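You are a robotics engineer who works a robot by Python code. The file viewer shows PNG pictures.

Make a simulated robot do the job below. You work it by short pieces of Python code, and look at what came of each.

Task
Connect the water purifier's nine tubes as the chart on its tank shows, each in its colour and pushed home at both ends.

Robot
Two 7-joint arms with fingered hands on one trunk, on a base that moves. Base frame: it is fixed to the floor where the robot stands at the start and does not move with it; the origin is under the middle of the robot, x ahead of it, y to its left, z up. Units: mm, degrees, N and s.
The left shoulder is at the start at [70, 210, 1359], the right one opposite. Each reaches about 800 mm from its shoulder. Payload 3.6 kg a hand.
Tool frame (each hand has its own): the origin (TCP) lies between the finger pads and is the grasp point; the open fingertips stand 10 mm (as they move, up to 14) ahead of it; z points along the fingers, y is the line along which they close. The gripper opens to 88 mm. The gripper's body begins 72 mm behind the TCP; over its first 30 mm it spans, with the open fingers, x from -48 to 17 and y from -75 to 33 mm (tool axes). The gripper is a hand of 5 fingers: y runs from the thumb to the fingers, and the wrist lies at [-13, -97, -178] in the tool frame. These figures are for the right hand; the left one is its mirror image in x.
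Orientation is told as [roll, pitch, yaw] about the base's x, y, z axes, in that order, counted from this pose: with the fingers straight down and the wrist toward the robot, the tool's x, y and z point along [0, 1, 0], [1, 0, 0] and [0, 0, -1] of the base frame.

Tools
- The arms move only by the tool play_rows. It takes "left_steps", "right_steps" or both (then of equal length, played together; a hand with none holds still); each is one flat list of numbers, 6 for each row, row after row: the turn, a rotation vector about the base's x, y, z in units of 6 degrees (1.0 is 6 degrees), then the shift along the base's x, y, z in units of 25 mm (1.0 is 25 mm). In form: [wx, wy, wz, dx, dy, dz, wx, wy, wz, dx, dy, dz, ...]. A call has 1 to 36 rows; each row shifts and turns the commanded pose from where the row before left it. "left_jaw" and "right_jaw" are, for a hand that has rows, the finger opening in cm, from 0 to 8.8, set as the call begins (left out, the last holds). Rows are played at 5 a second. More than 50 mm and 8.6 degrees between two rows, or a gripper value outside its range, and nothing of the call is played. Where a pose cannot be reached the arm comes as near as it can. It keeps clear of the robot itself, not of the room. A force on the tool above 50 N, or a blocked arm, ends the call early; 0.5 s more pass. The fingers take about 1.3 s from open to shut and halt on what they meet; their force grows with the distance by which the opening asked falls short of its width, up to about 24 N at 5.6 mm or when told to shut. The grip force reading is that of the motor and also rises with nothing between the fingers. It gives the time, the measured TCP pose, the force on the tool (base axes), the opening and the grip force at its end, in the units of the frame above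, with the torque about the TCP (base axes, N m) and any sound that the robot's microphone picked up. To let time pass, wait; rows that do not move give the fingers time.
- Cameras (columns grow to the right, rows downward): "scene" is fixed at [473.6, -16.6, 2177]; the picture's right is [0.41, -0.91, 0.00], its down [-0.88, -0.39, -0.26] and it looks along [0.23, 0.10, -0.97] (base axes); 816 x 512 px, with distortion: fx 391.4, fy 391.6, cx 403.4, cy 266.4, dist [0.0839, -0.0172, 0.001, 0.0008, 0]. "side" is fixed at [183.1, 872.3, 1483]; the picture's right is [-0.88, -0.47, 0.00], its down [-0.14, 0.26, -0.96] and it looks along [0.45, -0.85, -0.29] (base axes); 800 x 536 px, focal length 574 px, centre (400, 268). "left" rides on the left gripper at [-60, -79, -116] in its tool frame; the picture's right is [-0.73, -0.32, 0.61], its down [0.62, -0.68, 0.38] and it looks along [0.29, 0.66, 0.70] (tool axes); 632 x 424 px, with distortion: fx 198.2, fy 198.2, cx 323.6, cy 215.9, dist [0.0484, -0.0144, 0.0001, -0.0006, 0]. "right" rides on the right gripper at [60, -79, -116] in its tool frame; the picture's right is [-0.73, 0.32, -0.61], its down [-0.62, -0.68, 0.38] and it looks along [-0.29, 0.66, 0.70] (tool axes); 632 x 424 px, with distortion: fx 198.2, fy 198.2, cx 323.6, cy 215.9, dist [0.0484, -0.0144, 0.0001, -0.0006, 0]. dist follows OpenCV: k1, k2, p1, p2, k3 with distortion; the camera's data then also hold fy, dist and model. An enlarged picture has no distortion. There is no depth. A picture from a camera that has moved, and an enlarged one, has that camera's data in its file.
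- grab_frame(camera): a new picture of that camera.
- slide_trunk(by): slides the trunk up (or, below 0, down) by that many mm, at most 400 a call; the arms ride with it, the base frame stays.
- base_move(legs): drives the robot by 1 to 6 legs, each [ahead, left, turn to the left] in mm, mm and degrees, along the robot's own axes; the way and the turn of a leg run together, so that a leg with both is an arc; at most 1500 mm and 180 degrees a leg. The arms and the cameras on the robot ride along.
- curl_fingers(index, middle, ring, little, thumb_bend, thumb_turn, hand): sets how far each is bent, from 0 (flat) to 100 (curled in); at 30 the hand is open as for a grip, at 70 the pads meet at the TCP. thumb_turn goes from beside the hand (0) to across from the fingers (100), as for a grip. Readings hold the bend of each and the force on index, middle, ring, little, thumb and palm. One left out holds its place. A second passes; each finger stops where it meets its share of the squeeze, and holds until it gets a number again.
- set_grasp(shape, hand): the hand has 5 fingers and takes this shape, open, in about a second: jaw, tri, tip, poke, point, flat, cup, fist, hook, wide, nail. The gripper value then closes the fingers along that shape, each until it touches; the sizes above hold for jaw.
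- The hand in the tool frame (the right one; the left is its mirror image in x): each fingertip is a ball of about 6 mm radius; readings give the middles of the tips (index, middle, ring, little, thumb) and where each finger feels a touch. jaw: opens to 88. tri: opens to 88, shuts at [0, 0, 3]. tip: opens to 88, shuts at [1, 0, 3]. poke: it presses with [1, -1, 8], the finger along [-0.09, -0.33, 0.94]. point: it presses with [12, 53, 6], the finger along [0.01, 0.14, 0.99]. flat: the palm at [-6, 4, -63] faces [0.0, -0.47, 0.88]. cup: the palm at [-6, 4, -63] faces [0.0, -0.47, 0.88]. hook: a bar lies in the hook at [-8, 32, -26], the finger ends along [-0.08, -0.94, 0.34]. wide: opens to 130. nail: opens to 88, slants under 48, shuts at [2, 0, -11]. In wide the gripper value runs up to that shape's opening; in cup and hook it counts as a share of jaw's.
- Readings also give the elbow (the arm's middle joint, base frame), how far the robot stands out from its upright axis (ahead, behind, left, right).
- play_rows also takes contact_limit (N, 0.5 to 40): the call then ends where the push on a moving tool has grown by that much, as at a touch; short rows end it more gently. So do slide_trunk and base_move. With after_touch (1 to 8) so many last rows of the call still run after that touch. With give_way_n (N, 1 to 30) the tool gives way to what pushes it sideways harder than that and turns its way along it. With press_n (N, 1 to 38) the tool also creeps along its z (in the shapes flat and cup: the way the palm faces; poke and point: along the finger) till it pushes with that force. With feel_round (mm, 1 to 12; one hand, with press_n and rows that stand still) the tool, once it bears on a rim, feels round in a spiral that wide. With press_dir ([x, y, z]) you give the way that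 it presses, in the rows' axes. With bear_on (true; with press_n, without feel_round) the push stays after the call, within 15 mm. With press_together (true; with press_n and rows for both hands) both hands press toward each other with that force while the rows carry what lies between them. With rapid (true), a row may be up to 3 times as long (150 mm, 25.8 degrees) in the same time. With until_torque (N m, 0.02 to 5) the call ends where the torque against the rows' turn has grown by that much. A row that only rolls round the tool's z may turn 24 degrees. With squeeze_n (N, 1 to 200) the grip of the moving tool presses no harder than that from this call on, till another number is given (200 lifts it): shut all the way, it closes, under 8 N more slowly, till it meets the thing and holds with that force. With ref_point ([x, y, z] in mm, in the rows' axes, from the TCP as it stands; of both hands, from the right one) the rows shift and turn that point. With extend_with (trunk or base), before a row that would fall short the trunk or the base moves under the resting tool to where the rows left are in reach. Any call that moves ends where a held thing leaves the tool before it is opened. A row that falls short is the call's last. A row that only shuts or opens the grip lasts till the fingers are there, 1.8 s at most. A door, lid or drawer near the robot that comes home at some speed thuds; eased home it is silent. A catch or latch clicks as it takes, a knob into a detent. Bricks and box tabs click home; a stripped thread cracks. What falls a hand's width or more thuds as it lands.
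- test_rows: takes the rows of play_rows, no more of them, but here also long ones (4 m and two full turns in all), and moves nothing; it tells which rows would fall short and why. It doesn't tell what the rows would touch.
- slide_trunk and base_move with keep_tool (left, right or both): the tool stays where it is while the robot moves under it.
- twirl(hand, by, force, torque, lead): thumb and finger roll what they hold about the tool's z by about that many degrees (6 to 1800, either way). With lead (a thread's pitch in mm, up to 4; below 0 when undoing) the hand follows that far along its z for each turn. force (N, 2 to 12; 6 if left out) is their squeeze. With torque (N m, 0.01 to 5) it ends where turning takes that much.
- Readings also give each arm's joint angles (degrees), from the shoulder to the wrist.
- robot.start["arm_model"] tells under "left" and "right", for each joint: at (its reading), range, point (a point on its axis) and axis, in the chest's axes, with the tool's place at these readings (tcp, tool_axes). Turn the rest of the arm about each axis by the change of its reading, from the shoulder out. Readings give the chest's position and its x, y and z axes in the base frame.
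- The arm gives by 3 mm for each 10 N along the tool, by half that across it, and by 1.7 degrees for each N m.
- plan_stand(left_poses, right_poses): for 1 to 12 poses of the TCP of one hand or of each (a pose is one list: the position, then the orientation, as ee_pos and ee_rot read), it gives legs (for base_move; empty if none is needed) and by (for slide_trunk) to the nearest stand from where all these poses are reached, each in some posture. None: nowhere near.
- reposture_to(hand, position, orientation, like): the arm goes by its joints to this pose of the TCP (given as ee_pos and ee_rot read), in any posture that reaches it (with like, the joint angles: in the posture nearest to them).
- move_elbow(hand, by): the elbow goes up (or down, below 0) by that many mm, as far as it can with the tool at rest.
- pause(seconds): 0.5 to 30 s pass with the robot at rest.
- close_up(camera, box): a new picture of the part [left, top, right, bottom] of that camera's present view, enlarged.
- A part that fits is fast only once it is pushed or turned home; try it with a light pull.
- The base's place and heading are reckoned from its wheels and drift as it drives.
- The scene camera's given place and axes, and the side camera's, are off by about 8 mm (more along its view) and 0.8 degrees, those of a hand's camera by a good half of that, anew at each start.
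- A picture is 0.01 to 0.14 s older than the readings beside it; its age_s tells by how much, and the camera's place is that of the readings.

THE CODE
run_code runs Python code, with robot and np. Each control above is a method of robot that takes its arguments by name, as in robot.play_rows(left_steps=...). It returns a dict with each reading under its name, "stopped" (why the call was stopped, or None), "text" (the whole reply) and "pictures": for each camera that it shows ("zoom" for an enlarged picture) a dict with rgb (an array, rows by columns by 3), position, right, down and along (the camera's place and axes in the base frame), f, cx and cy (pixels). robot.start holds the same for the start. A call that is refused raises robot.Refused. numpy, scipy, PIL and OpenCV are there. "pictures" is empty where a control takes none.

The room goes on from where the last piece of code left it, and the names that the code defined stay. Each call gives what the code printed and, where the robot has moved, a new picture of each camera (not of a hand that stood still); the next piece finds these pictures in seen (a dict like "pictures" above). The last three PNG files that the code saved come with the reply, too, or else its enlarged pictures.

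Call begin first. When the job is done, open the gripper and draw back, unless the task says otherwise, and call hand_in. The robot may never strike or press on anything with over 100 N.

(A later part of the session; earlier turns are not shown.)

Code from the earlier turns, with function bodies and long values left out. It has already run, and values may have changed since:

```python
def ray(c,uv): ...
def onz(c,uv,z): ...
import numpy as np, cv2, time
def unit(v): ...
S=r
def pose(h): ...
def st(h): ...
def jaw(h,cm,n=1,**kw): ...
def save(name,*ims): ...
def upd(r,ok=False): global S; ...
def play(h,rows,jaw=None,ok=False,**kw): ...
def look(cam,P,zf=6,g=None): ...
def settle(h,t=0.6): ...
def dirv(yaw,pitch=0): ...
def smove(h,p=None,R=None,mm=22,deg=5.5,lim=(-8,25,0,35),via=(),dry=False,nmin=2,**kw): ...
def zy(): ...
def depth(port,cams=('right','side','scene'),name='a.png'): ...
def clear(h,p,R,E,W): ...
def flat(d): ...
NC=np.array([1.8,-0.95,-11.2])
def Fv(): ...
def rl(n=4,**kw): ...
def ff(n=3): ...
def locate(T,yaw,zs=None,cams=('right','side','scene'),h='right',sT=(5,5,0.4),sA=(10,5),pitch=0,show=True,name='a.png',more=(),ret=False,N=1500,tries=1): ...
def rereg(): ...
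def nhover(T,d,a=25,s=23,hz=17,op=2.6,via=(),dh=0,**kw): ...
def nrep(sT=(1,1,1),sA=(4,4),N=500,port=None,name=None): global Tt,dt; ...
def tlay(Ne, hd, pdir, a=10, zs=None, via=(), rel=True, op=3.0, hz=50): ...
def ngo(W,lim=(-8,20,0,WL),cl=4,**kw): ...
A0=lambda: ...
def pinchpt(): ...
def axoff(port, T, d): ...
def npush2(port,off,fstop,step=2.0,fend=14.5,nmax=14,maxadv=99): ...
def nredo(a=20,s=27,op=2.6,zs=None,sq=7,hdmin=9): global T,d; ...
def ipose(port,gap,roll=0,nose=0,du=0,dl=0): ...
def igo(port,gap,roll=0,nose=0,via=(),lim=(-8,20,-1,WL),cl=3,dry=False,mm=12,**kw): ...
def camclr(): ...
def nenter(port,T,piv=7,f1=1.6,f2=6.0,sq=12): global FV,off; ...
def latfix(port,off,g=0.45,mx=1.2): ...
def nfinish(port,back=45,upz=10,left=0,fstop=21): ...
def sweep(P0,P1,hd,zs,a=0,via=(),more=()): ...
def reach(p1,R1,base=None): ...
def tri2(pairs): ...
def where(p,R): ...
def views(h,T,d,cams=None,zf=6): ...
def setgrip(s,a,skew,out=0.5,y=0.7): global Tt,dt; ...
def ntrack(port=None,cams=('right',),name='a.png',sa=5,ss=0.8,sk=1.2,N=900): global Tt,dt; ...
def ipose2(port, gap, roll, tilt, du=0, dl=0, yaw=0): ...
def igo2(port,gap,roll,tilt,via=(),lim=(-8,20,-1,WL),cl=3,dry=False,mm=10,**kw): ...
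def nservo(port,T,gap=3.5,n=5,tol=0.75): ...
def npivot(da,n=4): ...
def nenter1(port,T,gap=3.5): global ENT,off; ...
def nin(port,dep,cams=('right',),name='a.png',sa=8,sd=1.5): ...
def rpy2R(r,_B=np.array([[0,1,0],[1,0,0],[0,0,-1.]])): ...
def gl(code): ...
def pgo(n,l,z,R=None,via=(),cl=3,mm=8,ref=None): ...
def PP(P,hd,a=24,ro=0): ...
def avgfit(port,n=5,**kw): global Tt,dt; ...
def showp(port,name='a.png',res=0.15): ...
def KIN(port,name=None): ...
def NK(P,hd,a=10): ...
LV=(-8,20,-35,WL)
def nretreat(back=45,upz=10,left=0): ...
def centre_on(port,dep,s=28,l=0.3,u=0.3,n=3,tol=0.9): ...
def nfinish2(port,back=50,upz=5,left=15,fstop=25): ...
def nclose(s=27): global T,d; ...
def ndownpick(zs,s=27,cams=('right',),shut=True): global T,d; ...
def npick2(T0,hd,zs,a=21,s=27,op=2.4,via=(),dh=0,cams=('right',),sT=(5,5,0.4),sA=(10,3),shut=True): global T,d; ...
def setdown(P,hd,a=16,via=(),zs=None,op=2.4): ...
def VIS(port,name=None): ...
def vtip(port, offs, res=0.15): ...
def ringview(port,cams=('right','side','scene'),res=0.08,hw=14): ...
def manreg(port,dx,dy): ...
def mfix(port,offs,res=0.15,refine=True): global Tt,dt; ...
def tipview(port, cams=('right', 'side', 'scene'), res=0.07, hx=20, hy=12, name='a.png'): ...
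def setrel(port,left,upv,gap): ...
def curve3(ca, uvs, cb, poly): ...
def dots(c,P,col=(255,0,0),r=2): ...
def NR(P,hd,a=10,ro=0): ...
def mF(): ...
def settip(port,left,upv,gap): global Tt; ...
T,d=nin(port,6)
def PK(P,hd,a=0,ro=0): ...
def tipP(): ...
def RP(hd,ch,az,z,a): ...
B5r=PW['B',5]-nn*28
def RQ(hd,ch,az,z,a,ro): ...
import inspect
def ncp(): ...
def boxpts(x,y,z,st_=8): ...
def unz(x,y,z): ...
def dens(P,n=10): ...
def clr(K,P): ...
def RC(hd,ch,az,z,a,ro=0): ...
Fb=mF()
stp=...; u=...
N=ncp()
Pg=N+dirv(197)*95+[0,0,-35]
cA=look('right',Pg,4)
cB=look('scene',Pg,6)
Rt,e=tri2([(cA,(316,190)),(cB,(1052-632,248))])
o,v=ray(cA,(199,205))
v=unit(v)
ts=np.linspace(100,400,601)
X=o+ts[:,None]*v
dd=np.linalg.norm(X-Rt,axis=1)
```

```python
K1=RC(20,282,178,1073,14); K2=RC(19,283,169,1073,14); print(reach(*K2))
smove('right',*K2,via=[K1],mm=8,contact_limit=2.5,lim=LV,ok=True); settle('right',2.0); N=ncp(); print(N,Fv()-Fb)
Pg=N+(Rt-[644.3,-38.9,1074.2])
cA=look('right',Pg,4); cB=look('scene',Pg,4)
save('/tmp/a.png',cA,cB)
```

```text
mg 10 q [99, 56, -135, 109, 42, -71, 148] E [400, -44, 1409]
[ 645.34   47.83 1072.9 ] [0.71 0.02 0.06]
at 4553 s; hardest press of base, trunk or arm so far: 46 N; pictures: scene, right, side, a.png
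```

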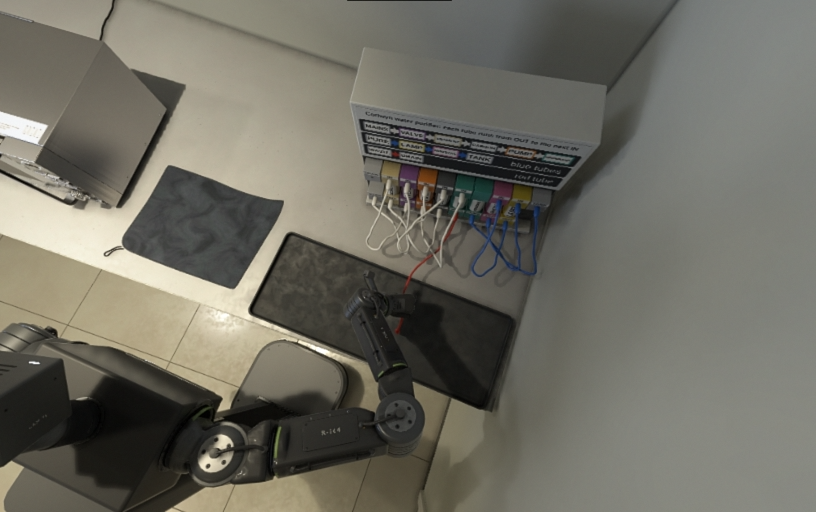

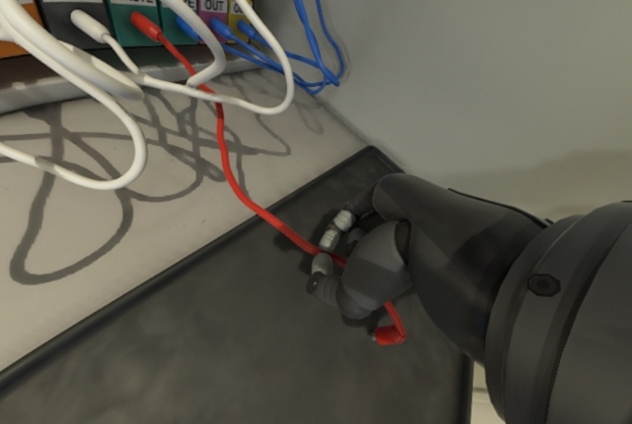

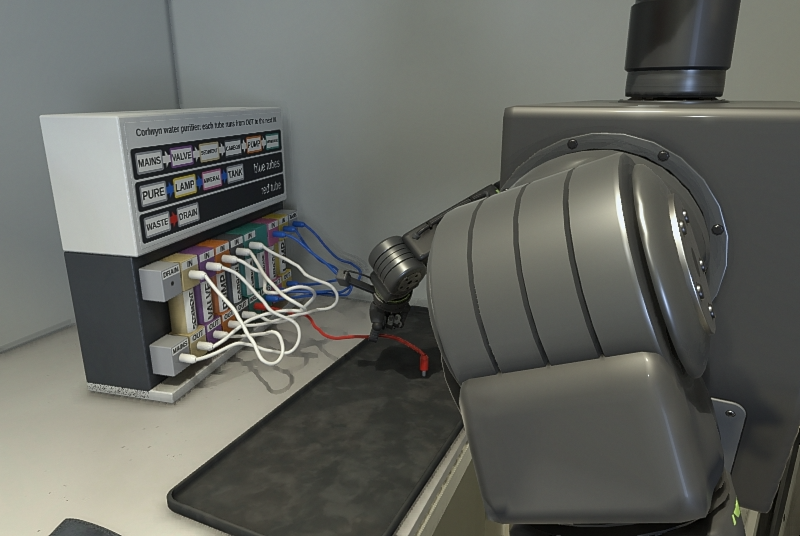

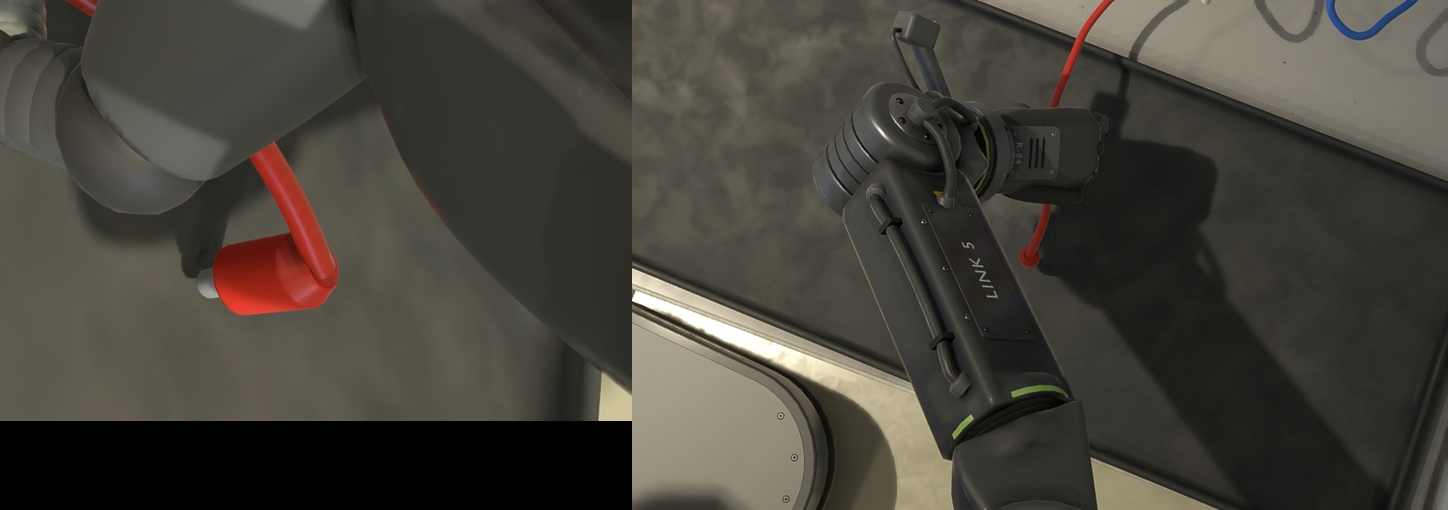

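```python
R=pose('right')[1]; N0=ncp(); ub=dirv(322)
def KN(N): return (np.array(N)-R@NC,R)
Ks=[KN(N0+[0,0,-13]),KN(N0+ub*8+[0,0,-19]),KN(N0+ub*20+[0,0,-27]),KN(N0+ub*29+[0,0,-37])]
smove('right',*Ks[-1],via=Ks[:-1],mm=4,contact_limit=2.5,lim=LV,ok=True); settle('right',1.0); N=ncp(); print(N)
Pg=np.array([565,25,1010])
save('/tmp/a.png',look('side',Pg,6),look('scene',Pg,5))
```

```text
[ 668.26   31.83 1036.3 ]
at 4557 s; hardest press of base, trunk or arm so far: 46 N; pictures: scene, right, side, a.png
```

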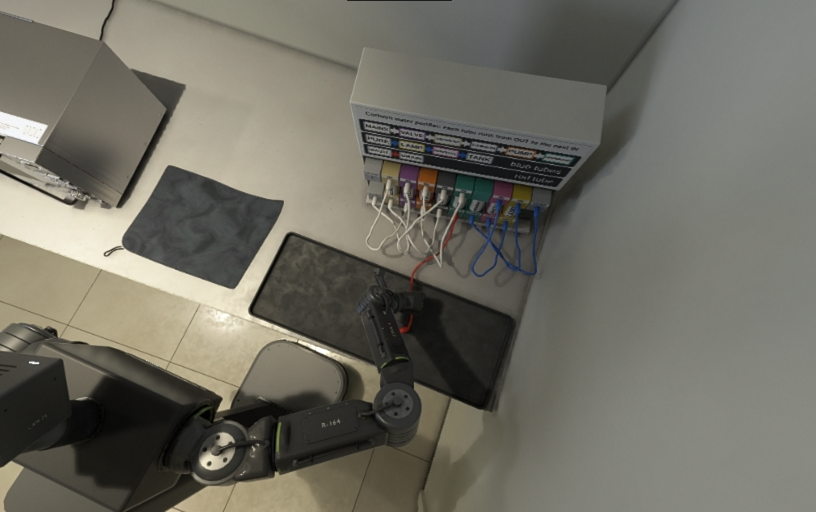

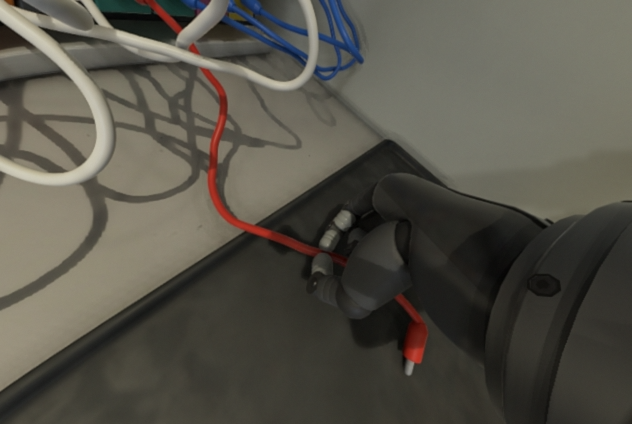

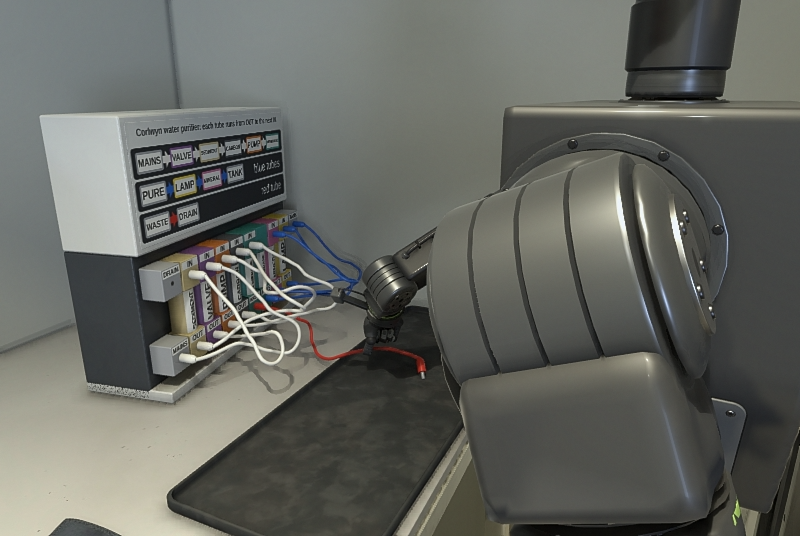

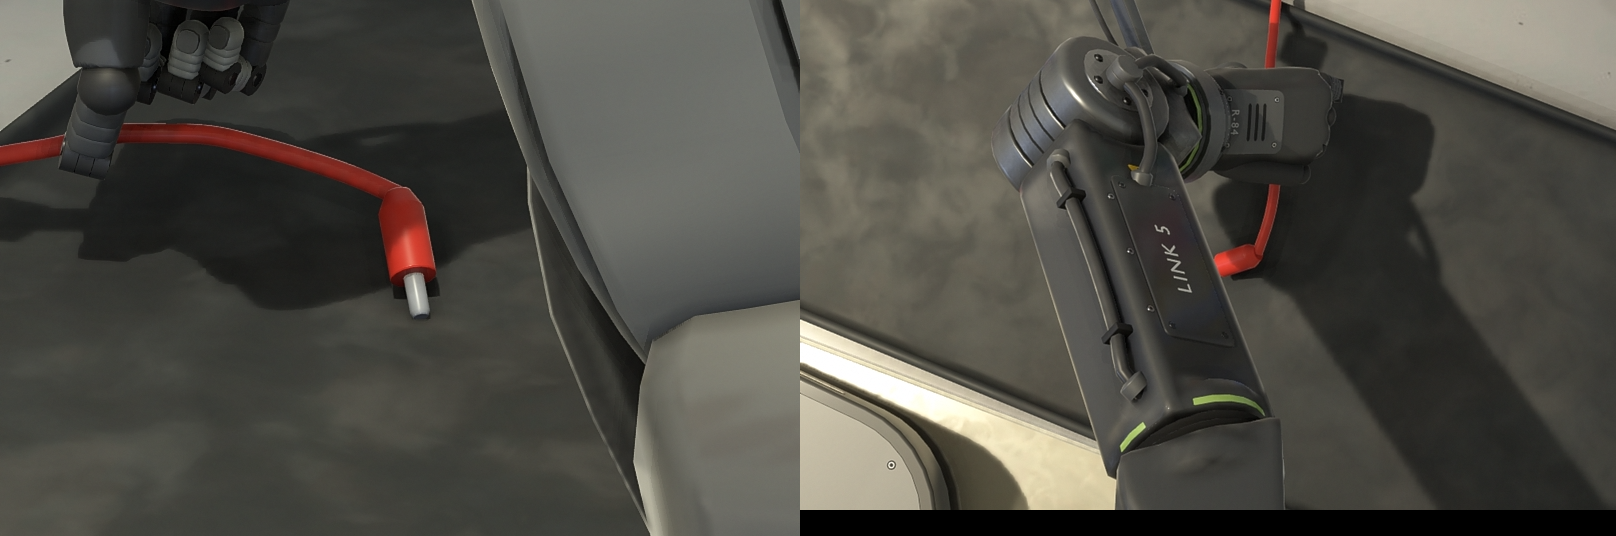

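```python
N0=ncp()
Ks=[KN(N0+ub*3+[0,0,-12]),KN(N0+ub*3+[0,0,-28])]
smove('right',*Ks[-1],via=Ks[:-1],mm=5,contact_limit=2.0,lim=LV,ok=True); settle('right',0.6); print(ncp())
a0=look('side',(610,25,1005),4)
jaw('right',1.2,3); jaw('right',3.2,4)
p,R=pose('right'); smove('right',p+[0,0,50],mm=8,contact_limit=3,ok=True,lim=LV); settle('right',1.0)
save('/tmp/a.png',a0,look('side',(610,25,1005),4))
```

```text
[ 668.77   29.61 1007.2 ]
at 4566 s; hardest press of base, trunk or arm so far: 46 N; pictures: scene, right, side, a.png
```

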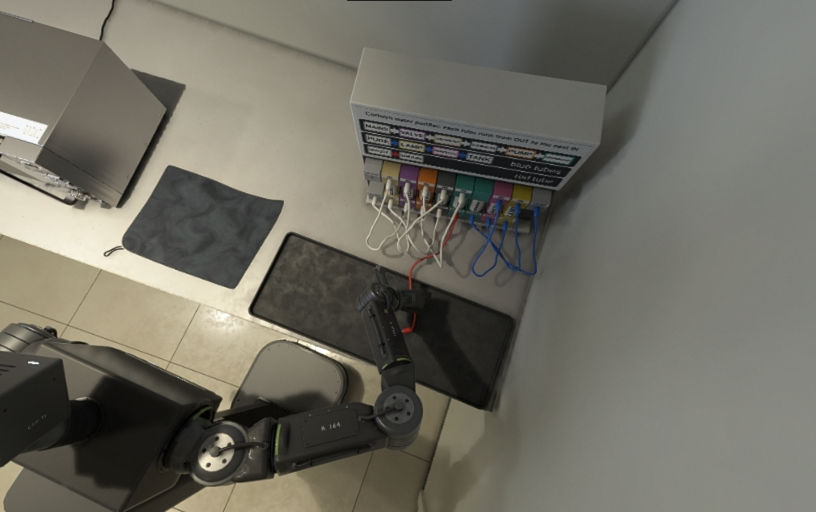

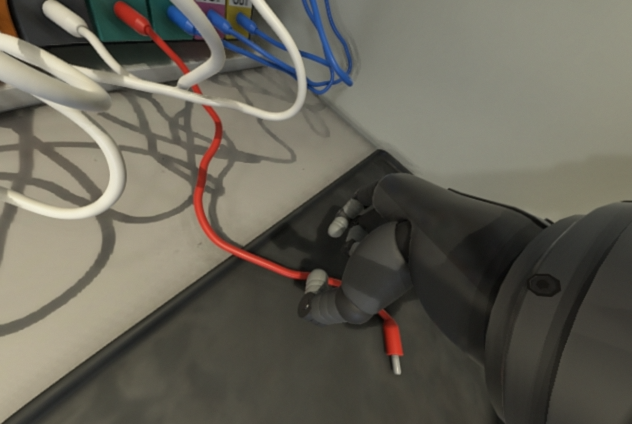

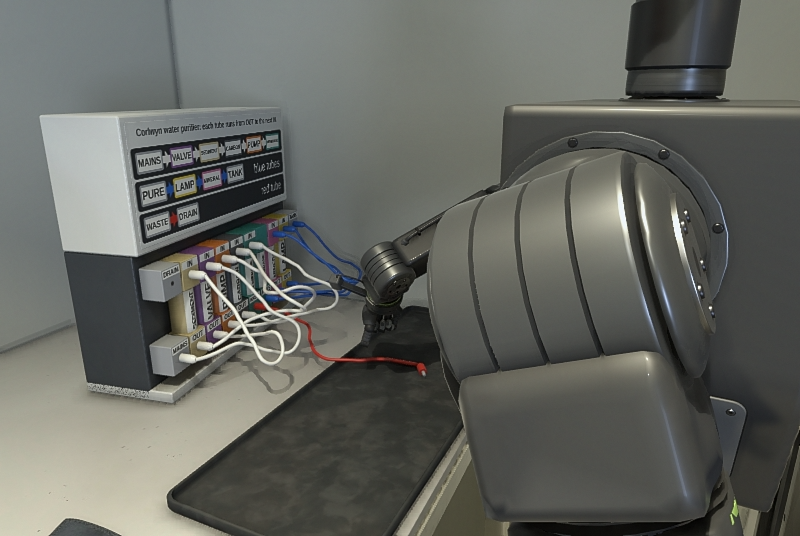

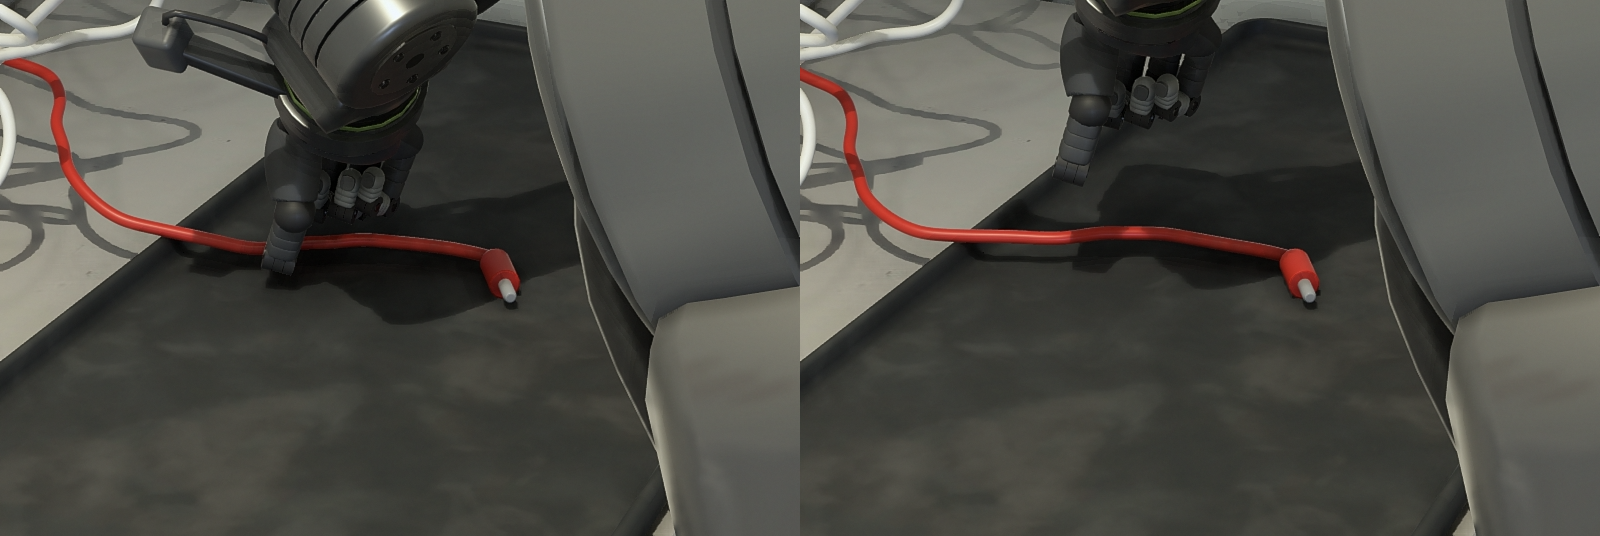

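```python
c=look('right',(565,25,1001),4); save('/tmp/a.png',c)
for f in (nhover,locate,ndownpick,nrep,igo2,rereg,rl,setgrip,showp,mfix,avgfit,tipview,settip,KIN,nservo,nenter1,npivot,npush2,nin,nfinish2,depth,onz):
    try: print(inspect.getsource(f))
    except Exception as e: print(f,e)
```

```text
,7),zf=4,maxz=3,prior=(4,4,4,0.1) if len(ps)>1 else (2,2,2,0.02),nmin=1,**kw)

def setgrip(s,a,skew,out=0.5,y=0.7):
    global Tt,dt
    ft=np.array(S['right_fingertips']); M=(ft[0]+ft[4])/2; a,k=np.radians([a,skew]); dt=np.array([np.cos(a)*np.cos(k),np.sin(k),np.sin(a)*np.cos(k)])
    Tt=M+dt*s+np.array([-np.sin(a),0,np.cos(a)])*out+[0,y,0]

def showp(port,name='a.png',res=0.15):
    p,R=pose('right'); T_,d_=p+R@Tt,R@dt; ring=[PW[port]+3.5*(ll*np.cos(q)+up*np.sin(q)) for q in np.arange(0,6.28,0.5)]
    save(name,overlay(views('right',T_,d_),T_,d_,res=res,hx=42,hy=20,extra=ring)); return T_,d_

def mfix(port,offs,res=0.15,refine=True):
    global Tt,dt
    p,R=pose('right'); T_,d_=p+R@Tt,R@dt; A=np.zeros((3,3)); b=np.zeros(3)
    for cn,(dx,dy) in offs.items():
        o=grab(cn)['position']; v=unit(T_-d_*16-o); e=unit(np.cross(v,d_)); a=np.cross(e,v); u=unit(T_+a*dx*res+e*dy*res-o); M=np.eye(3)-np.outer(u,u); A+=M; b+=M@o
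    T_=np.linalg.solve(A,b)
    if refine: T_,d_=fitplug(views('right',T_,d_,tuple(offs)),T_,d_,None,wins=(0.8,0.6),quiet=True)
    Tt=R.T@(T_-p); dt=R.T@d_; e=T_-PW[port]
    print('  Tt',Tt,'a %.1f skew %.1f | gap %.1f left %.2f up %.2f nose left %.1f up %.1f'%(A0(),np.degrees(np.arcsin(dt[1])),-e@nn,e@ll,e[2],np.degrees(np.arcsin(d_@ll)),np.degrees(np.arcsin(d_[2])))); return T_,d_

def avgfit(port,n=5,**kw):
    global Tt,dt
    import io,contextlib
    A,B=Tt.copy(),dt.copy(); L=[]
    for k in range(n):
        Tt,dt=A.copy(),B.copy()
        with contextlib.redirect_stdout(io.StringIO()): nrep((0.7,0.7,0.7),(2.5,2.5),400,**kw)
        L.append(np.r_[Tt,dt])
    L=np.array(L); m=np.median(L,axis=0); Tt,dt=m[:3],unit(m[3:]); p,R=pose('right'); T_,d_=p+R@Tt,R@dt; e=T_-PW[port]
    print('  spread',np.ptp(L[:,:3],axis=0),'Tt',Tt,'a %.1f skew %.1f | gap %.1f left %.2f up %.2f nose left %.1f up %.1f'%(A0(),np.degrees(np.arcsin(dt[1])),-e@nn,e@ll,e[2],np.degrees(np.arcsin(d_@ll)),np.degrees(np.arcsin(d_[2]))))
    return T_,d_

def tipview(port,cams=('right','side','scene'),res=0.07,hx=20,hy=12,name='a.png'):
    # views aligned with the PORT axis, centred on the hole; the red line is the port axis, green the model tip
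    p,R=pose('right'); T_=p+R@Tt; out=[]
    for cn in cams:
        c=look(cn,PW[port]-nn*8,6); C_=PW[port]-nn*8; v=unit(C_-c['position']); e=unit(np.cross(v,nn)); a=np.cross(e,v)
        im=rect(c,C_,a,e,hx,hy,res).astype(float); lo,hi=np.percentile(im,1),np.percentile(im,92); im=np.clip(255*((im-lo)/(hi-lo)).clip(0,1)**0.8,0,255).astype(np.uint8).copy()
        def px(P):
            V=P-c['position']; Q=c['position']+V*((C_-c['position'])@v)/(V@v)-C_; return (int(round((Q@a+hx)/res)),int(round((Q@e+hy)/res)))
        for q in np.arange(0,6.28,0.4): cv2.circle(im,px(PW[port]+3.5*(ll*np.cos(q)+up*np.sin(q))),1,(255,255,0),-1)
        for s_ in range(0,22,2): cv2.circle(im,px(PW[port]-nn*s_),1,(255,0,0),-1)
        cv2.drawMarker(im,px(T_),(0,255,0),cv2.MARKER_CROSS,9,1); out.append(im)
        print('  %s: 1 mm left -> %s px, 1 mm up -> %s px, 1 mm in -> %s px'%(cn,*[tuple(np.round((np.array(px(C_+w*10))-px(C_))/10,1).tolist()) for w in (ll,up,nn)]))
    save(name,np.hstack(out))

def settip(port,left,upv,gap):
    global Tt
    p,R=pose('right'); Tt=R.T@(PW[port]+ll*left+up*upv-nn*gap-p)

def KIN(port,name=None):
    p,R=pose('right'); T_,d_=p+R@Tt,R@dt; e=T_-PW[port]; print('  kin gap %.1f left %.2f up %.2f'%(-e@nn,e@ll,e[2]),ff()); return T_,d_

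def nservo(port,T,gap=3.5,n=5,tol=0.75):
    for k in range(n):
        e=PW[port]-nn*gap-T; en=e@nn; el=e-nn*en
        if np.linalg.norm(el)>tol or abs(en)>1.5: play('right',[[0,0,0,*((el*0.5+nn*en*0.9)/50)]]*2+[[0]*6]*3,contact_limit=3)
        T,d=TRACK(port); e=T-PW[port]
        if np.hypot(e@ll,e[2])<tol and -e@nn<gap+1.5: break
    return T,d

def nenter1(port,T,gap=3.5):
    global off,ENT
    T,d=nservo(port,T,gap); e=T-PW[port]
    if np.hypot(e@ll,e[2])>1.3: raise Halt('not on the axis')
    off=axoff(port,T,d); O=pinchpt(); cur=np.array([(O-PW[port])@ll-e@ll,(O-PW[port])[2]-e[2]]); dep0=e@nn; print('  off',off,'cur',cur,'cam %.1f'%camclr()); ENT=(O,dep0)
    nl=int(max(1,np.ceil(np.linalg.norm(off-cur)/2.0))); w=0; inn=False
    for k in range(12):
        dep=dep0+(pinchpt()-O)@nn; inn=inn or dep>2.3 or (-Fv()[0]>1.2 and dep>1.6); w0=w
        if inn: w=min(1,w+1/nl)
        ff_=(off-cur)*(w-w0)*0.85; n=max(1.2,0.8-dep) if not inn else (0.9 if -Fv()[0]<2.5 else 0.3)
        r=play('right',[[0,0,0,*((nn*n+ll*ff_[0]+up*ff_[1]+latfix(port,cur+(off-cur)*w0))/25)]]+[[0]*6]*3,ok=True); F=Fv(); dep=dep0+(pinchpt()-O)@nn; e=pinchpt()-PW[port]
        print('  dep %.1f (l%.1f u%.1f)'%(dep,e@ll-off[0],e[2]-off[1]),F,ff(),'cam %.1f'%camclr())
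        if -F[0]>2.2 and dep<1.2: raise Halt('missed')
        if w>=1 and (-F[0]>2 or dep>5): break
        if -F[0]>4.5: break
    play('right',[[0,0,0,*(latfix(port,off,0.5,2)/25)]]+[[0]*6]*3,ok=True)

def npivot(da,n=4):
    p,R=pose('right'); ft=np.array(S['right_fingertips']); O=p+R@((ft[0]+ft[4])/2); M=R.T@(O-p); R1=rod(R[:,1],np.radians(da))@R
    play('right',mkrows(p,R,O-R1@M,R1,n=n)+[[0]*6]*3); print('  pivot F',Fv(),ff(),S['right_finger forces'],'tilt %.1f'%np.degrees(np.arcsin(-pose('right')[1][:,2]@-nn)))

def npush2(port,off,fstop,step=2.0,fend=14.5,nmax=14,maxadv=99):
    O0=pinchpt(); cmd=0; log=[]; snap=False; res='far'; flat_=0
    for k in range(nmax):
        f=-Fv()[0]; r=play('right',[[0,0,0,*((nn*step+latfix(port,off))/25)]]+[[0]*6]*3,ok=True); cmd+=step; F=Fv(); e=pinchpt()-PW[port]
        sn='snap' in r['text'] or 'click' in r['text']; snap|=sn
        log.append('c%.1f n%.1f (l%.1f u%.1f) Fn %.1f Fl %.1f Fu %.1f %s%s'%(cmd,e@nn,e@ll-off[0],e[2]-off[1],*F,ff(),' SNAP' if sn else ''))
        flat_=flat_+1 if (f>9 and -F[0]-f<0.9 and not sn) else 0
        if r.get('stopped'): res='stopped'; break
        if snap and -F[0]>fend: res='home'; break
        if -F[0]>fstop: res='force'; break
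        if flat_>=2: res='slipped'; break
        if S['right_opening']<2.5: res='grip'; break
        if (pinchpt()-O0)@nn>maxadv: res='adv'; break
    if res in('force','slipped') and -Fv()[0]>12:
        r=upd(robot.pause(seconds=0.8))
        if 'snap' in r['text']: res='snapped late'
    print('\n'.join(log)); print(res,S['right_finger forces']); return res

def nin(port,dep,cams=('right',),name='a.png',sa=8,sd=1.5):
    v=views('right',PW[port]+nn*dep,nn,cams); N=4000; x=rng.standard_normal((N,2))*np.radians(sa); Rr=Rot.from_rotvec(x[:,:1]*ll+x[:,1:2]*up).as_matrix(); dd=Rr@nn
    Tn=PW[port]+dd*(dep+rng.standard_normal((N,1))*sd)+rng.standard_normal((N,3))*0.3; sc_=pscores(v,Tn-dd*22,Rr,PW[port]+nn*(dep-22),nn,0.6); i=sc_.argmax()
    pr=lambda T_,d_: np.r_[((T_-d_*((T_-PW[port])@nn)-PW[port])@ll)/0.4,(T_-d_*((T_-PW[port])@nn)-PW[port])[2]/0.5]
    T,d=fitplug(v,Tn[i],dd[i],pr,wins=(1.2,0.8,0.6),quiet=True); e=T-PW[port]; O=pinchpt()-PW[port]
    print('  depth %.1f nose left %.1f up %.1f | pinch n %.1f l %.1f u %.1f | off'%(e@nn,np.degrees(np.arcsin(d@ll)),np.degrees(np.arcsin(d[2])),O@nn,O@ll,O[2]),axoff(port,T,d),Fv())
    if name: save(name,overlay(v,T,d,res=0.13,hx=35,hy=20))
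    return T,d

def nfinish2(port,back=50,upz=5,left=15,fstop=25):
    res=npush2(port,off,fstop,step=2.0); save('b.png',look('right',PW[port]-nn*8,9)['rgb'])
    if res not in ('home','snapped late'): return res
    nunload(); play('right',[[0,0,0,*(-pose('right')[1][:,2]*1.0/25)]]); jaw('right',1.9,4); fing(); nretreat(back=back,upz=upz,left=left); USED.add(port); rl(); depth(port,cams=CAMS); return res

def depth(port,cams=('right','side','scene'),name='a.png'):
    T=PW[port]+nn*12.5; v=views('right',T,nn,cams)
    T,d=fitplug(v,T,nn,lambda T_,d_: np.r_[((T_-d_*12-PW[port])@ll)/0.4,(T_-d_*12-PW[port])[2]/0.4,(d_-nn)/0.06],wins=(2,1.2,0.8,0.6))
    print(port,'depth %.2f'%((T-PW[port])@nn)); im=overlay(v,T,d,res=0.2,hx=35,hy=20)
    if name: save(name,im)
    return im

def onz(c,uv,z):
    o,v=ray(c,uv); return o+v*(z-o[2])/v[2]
at 4566 s; hardest press of base, trunk or arm so far: 46 N; pictures: a.png
```

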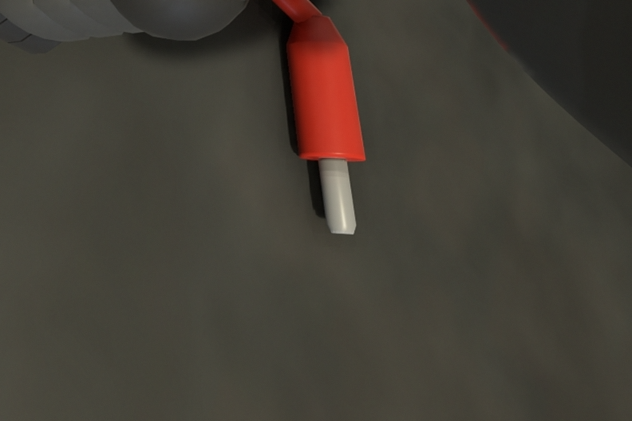

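```python
tp=onz(c,(343,232),zy()+7); rt=onz(c,(312,18),zy()+7); hdp=np.degrees(np.arctan2(*(tp-rt)[1::-1])); print(tp,rt,hdp,np.linalg.norm(tp-rt))
K=NR(tp-dirv(hdp)*27.5,hdp,21,0)
for b in ([153,418,0,1394],[150,360,0,1394],[120,360,0,1394],[150,330,0,1394]): print(b,reach(*K,b))
```

```text
[ 558.35   23.88 1001.77] [ 582.66   -8.67 1001.77] 126.74592625116838 40.626579133635474
[153, 418, 0, 1394] mg 30 q [29, 73, -58, 74, 132, -51, -61] E [293, -78, 1303]
[150, 360, 0, 1394] mg 37 q [27, 72, -56, 85, 123, -44, -50] E [289, -135, 1298]
[120, 360, 0, 1394] mg 35 q [38, 69, -66, 78, 126, -46, -51] E [286, -126, 1294]
[150, 330, 0, 1394] mg 42 q [31, 72, -62, 90, 120, -39, -44] E [294, -164, 1300]
at 4566 s; hardest press of base, trunk or arm so far: 46 N; pictures: none, as the robot has not moved
```

```python
via=[NR((650,20,1090),45,18,0),NR((610,10,1090),90,20,0),NR((580,5,1075),120,21,0)]
npick2(tp,hdp,zy(),a=21,s=27.5,op=2.3,via=via,shut=False); st('right')
```

```text
fit T [ 558.18   25.52 1001.49] d [-0.58  0.81 -0.02] yaw 125.5 pitch -1.1 ['right 53/53/77']
fit T [ 558.08   24.68 1001.3 ] d [-0.57  0.82 -0.03] yaw 125.0 pitch -1.9 ['right 55/55/77']
  >> stopped in row 8 (right hand): the force on the tool changed by as much as was asked; the commanded pose now lies on the row's line, as far along as the tool got
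NC [ 0.25 -1.37  0.58] [0.0, 0.0, 0.1, 0.0, 0.3, 0.0] []
fit T [ 557.16   24.36 1001.44] d [-0.57  0.82 -0.03] yaw 124.7 pitch -1.5 ['right 62/62/77']
s 29.03912314958182 side 0.4988543347617289
right t 4578.0 p [573.5, 3.2, 991.7] rot [20.8, 0.0, 36.1] F [-0.7, 0.2, 0.3] M [0.01, -0.03, 0.01] open 22.9 grip 0.1 
   q [60.5, 72.7, -99.9, 73.2, 149.4, -44.5, -69.7] elbow [312.8, -81.8, 1333.4]
at 4578 s; hardest press of base, trunk or arm so far: 46 N; pictures: scene, right, side, b.png
```

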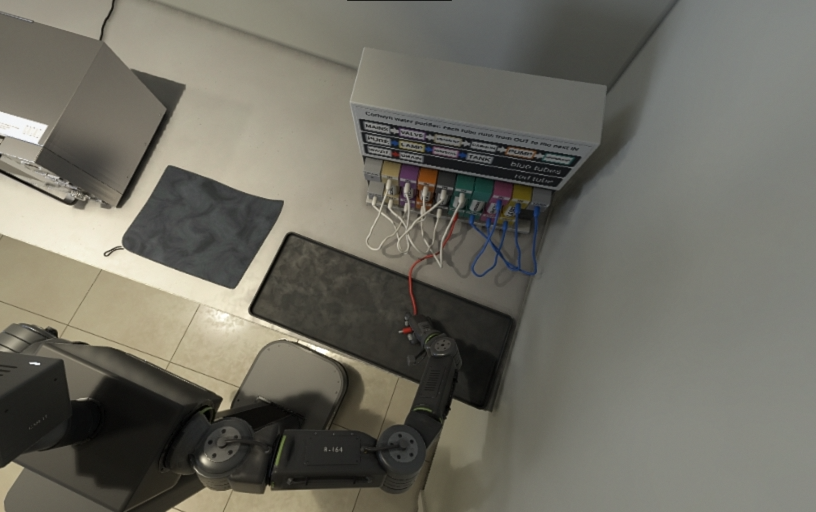

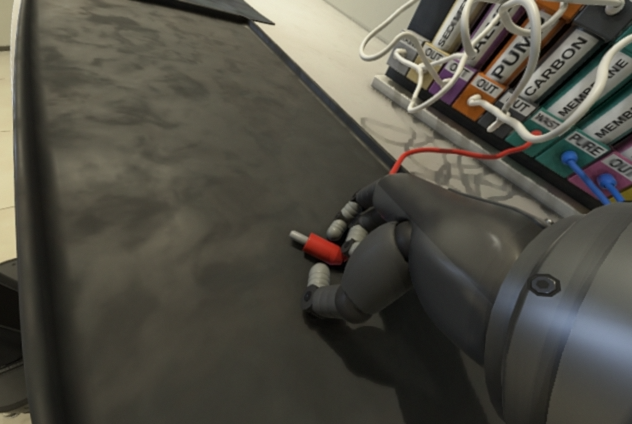

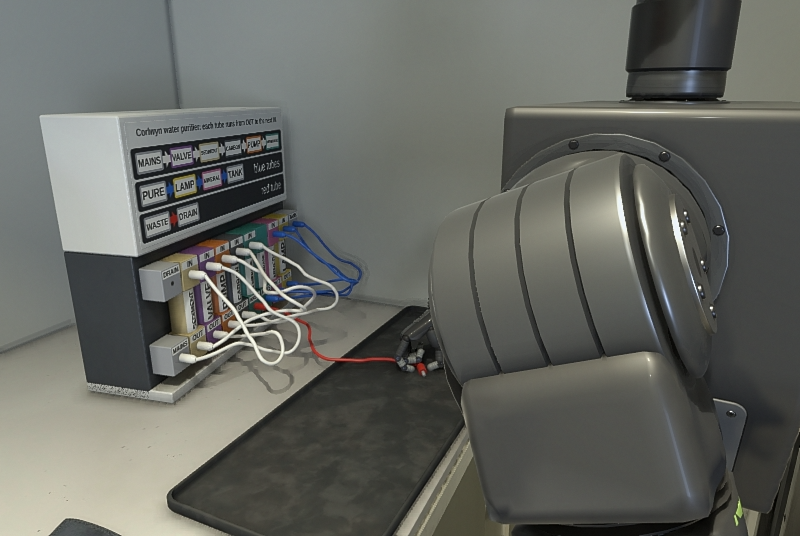

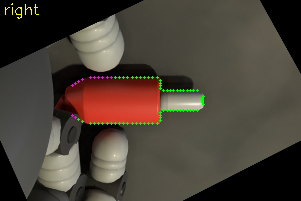

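```python
play('right',[[0,0,0,*(flat(d)*1.2/25)]]+[[0]*6]*2,ok=True); print((T-ncp())@d)
nclose()
```

```text
27.716477887520167
  NC-C [ 0.26 -0.68  0.38] touch [[-2.1, -15.9, -5.5]] [0.0, 0.0, 0.1, 0.0, 1.6, 0.0]
  tips [[3.3, 7.3, -11.1], [-7.5, -1.8, -48.9], [2.2, -13.4, -11.3]] touch [[2.1, 5.4, -10.2], [1.4, -8.6, -10.2]] f [8.7, 0.0, 0.0, 0.0, 9.2, 0.0] open 8.8 grip 8.0 t 4581.0
  t4581.0 s 26.6 out -1.7 y 1.6 a 19.9 skew -3.0 | I [  3.3   7.3 -11.1] T [  2.2 -13.4 -11.3] I 8.7 M 0.0 T 9.2 o 8.8
  tips [[8.2, 6.9, -10.0], [-7.5, -1.8, -48.9], [2.2, -13.4, -11.3]] touch [[6.2, 3.8, -10.9], [2.5, -9.2, -10.1]] f [10.1, 0.0, 0.0, 0.0, 13.2, 0.0] open 7.9 grip 11.8 t 4582.0
  tips [[3.2, 8.5, -10.1], [-7.5, -1.8, -48.9], [1.0, -12.8, -11.3]] touch [[3.1, 4.9, -9.6], [2.0, -9.0, -11.1]] f [6.1, 0.0, 0.0, 0.1, 6.1, 0.1] open 6.9 grip 5.4 t 4583.1
  t4583.1 s 26.7 out -0.6 y -0.4 a 20.0 skew -4.0 | I [  3.2   8.5 -10.1] T [  1.  -12.8 -11.3] I 6.1 M 0.0 T 6.1 o 6.9
at 4583 s; hardest press of base, trunk or arm so far: 46 N; pictures: scene, right, side, a.png
```

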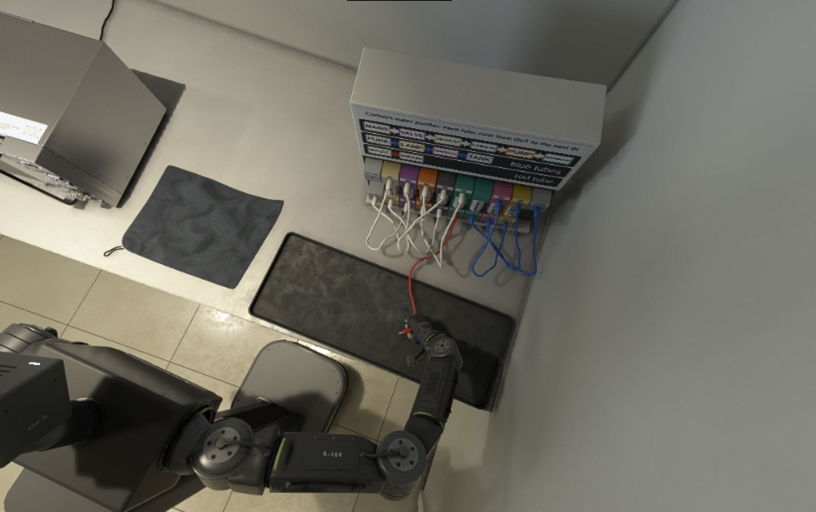

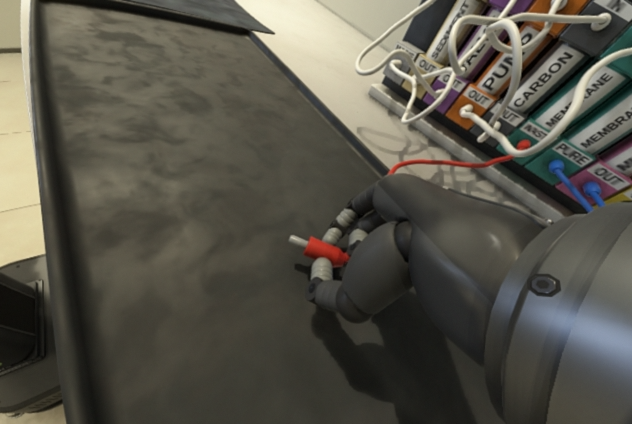

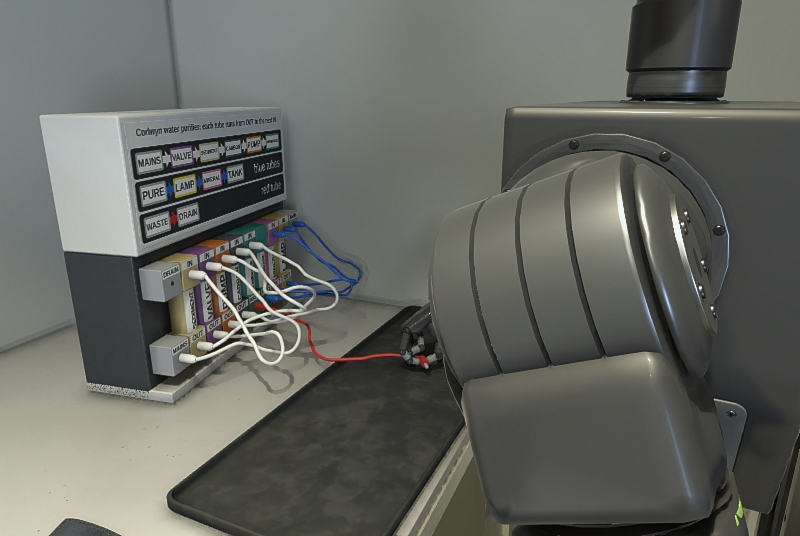

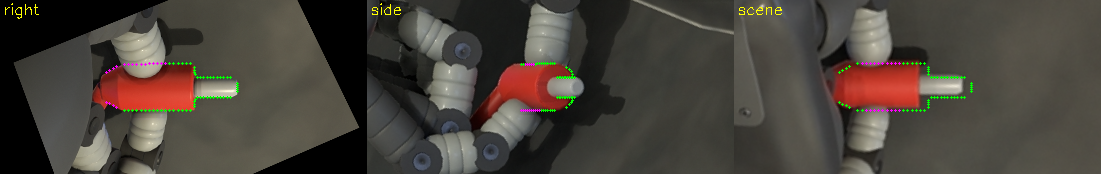

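```python
WP=[((580,-70,1040),110),((575,-95,1080),100),((600,-90,1190),95),((680,-75,1305),90),((780,-65,1365),88),((810,60,1340),80),((810,170,1280),55),((812,230,1200),14)]
for P,hd in WP:
    K=PP(P,hd,21); print(P,hd,'ch %.0f'%np.linalg.norm(np.array(P)-dirv(hd)*14-B5r),'|',reach(*K),'|',reach(*K,[153,418,0,1520]),'|',reach(*K,[200,500,0,1520]))
print(S['chest position'])
```

```text
(580, -70, 1040) 110 ch 348 | mg 31 q [20, 76, -42, 70, 130, -50, -51] E [264, -90, 1315] | mg 27 q [24, 57, -48, 41, 135, -54, -71] E [318, -38, 1359] | none
(575, -95, 1080) 100 ch 361 | mg 34 q [-3, 80, -16, 77, 127, -47, -39] E [236, -98, 1337] | mg 34 q [10, 65, -32, 55, 129, -47, -57] E [275, -62, 1381] | mg 15 q [27, 61, -54, 22, 149, -66, -78] E [364, 32, 1379]
(600, -90, 1190) 95 ch 361 | mg 34 q [21, 93, -34, 85, 128, -47, -22] E [234, -104, 1404] | mg 38 q [2, 79, -23, 75, 126, -42, -34] E [254, -91, 1453] | mg 27 q [-3, 79, -17, 58, 137, -54, -52] E [295, -10, 1453]
(680, -75, 1305) 90 ch 355 | mg 28 q [-38, 108, 31, 74, 133, -52, -10] E [300, -85, 1469] | mg 36 q [92, 80, -104, 74, 123, -45, -14] E [305, -90, 1515] | mg 27 q [90, 84, -104, 62, 134, -54, -32] E [333, -12, 1513]
(780, -65, 1365) 88 ch 345 | mg 17 q [117, 48, -130, 35, 146, -64, -16] E [419, -13, 1482] | mg 29 q [100, 58, -113, 46, 135, -52, -17] E [408, -39, 1542] | mg 18 q [99, 60, -117, 31, 146, -63, -33] E [447, 37, 1535]
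(810, 60, 1340) 80 ch 307 | mg 31 q [115, 51, -116, 65, 111, -50, 26] E [413, -21, 1477] | mg 41 q [95, 57, -103, 70, 98, -40, 29] E [416, -33, 1529] | mg 39 q [96, 68, -105, 71, 108, -42, 14] E [414, 17, 1528]
(810, 170, 1280) 55 ch 299 | mg 27 q [112, 42, -118, 86, 70, -54, 95] E [444, 12, 1478] | mg 32 q [94, 45, -112, 86, 52, -49, 104] E [460, 9, 1524] | mg 35 q [94, 61, -112, 95, 51, -46, 97] E [444, 35, 1522]
(812, 230, 1200) 14 ch 298 | mg 11 q [110, 13, -136, 74, 80, -69, 145] E [508, 149, 1483] | mg 13 q [93, 14, -134, 67, 67, -66, 152] E [528, 156, 1518] | mg 12 q [95, 32, -131, 86, 54, -69, 156] E [544, 146, 1525]
[152.1, 416.6, 1398.3]
at 4583 s; hardest press of base, trunk or arm so far: 46 N; pictures: none, as the robot has not moved
```

```python
K=[PP((580,-30,1030),118,21)]+[PP(P,hd,21) for P,hd in WP[:2]]
smove('right',*K[-1],via=K[:-1],mm=11,contact_limit=3,ok=True,lim=LV); print(Fv(),ff())
upd(robot.slide_trunk(by=80,keep_tool='right'))
K=[PP(P,hd,21) for P,hd in WP[2:3]]
smove('right',*K[-1],via=K[:-1],mm=11,contact_limit=3,ok=True,lim=LV); settle('right',0.8); print(Fv(),ff()); st('right')
save('/tmp/a.png',look('side',(780,-40,1120),3),look('scene',(780,-40,1120),3))
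```

```text
[0.2  0.47 0.4 ] I 6.2 M 0.0 T 6.0 o 7.4
  >> right hand out of reach, approached as far as the arm can: row 1
Traceback (most recent call last):
  File "code758", line 3, in <module>
    upd(robot.slide_trunk(by=80,keep_tool='right'))
    ~~~^^^^^^^^^^^^^^^^^^^^^^^^^^^^^^^^^^^^^^^^^^^^
  File "code9", line 11, in upd
    if (r.get('stopped') and not ok) or bad: raise Halt(str(r.get('stopped')))
                                             ^^^^^^^^^^^^^^^^^^^^^^^^^^^^^^^^^
Halt: None
at 4590 s; hardest press of base, trunk or arm so far: 46 N; pictures: scene, right, left, side
```

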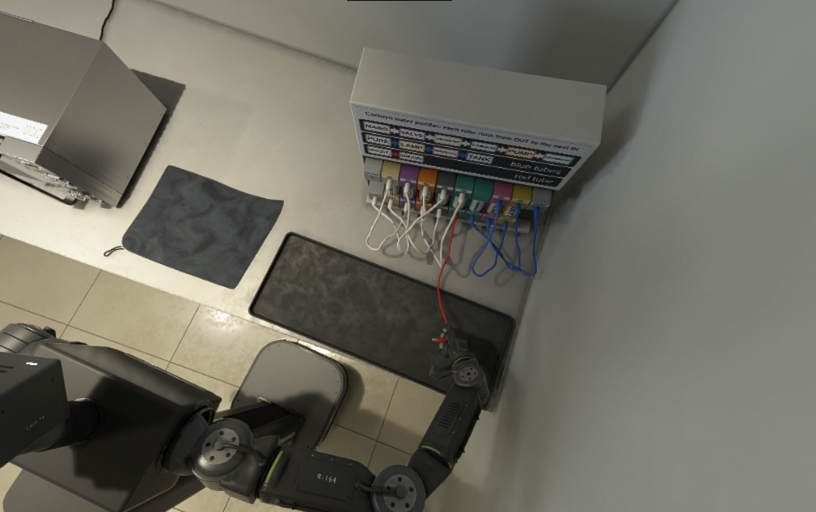

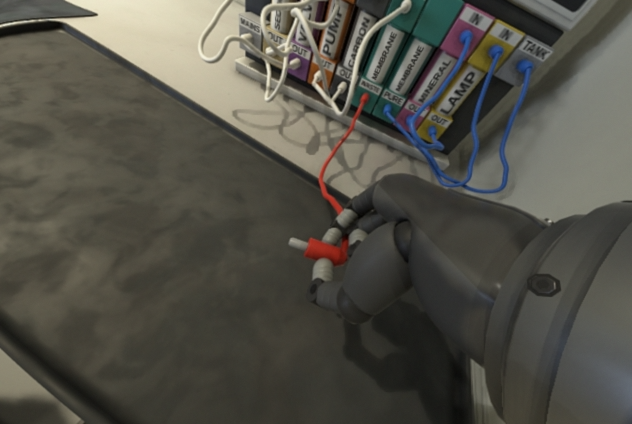

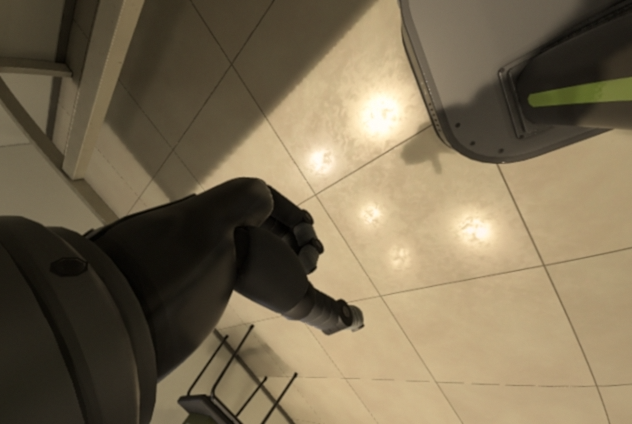

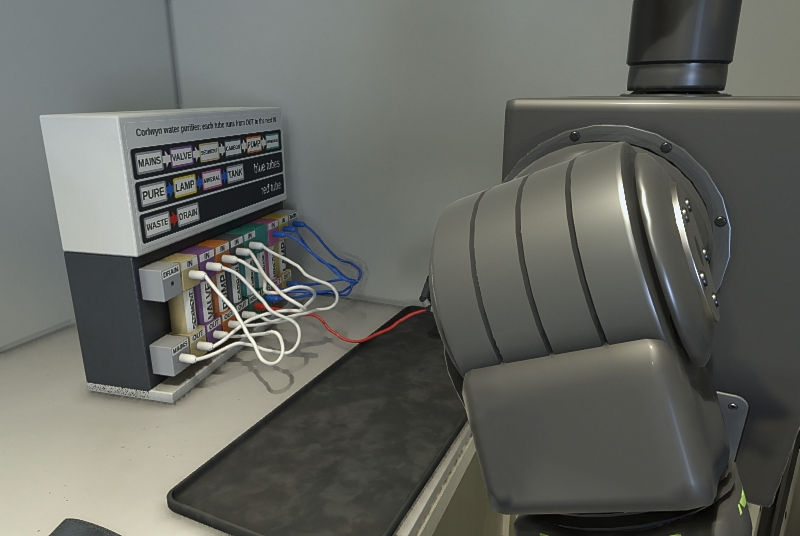

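```python
st('right'); print(S['chest position'],pinchpt(),ff())
K=[PP(P,hd,21) for P,hd in WP[2:3]]
smove('right',*K[-1],via=K[:-1],mm=11,contact_limit=3,ok=True,lim=LV); settle('right',0.8); print(Fv(),ff()); st('right')
save('/tmp/a.png',look('side',(780,-40,1120),3),look('scene',(780,-40,1120),3))
```

```text
right t 4590.0 p [579.1, -93.4, 1069.5] rot [21.2, 0.1, 9.6] F [0.5, -0.2, 0.2] M [0.02, -0.01, 0.04] open 7.4 grip 5.4 
   q [63.5, 85.6, -94.9, 75.5, 146.5, -40.2, -49.2] elbow [255.3, -97.5, 1376.4]
[150.9, 416.2, 1402.2] [ 577.44  -96.08 1080.44] I 6.1 M 0.1 T 6.0 o 7.4
[ 0.38  0.15 -0.2 ] I 6.1 M 0.0 T 5.8 o 7.4
right t 4595.9 p [603.1, -88.7, 1179.1] rot [21.2, 0.4, 5.2] F [0.3, -0.2, 1.0] M [-0.04, 0.04, 0.01] open 7.4 grip 5.5 
   q [72.3, 91.1, -84.0, 84.3, 124.8, -49.1, -21.6] elbow [233.6, -103.6, 1401.5]
at 4596 s; hardest press of base, trunk or arm so far: 46 N; pictures: scene, right, side, a.png
```

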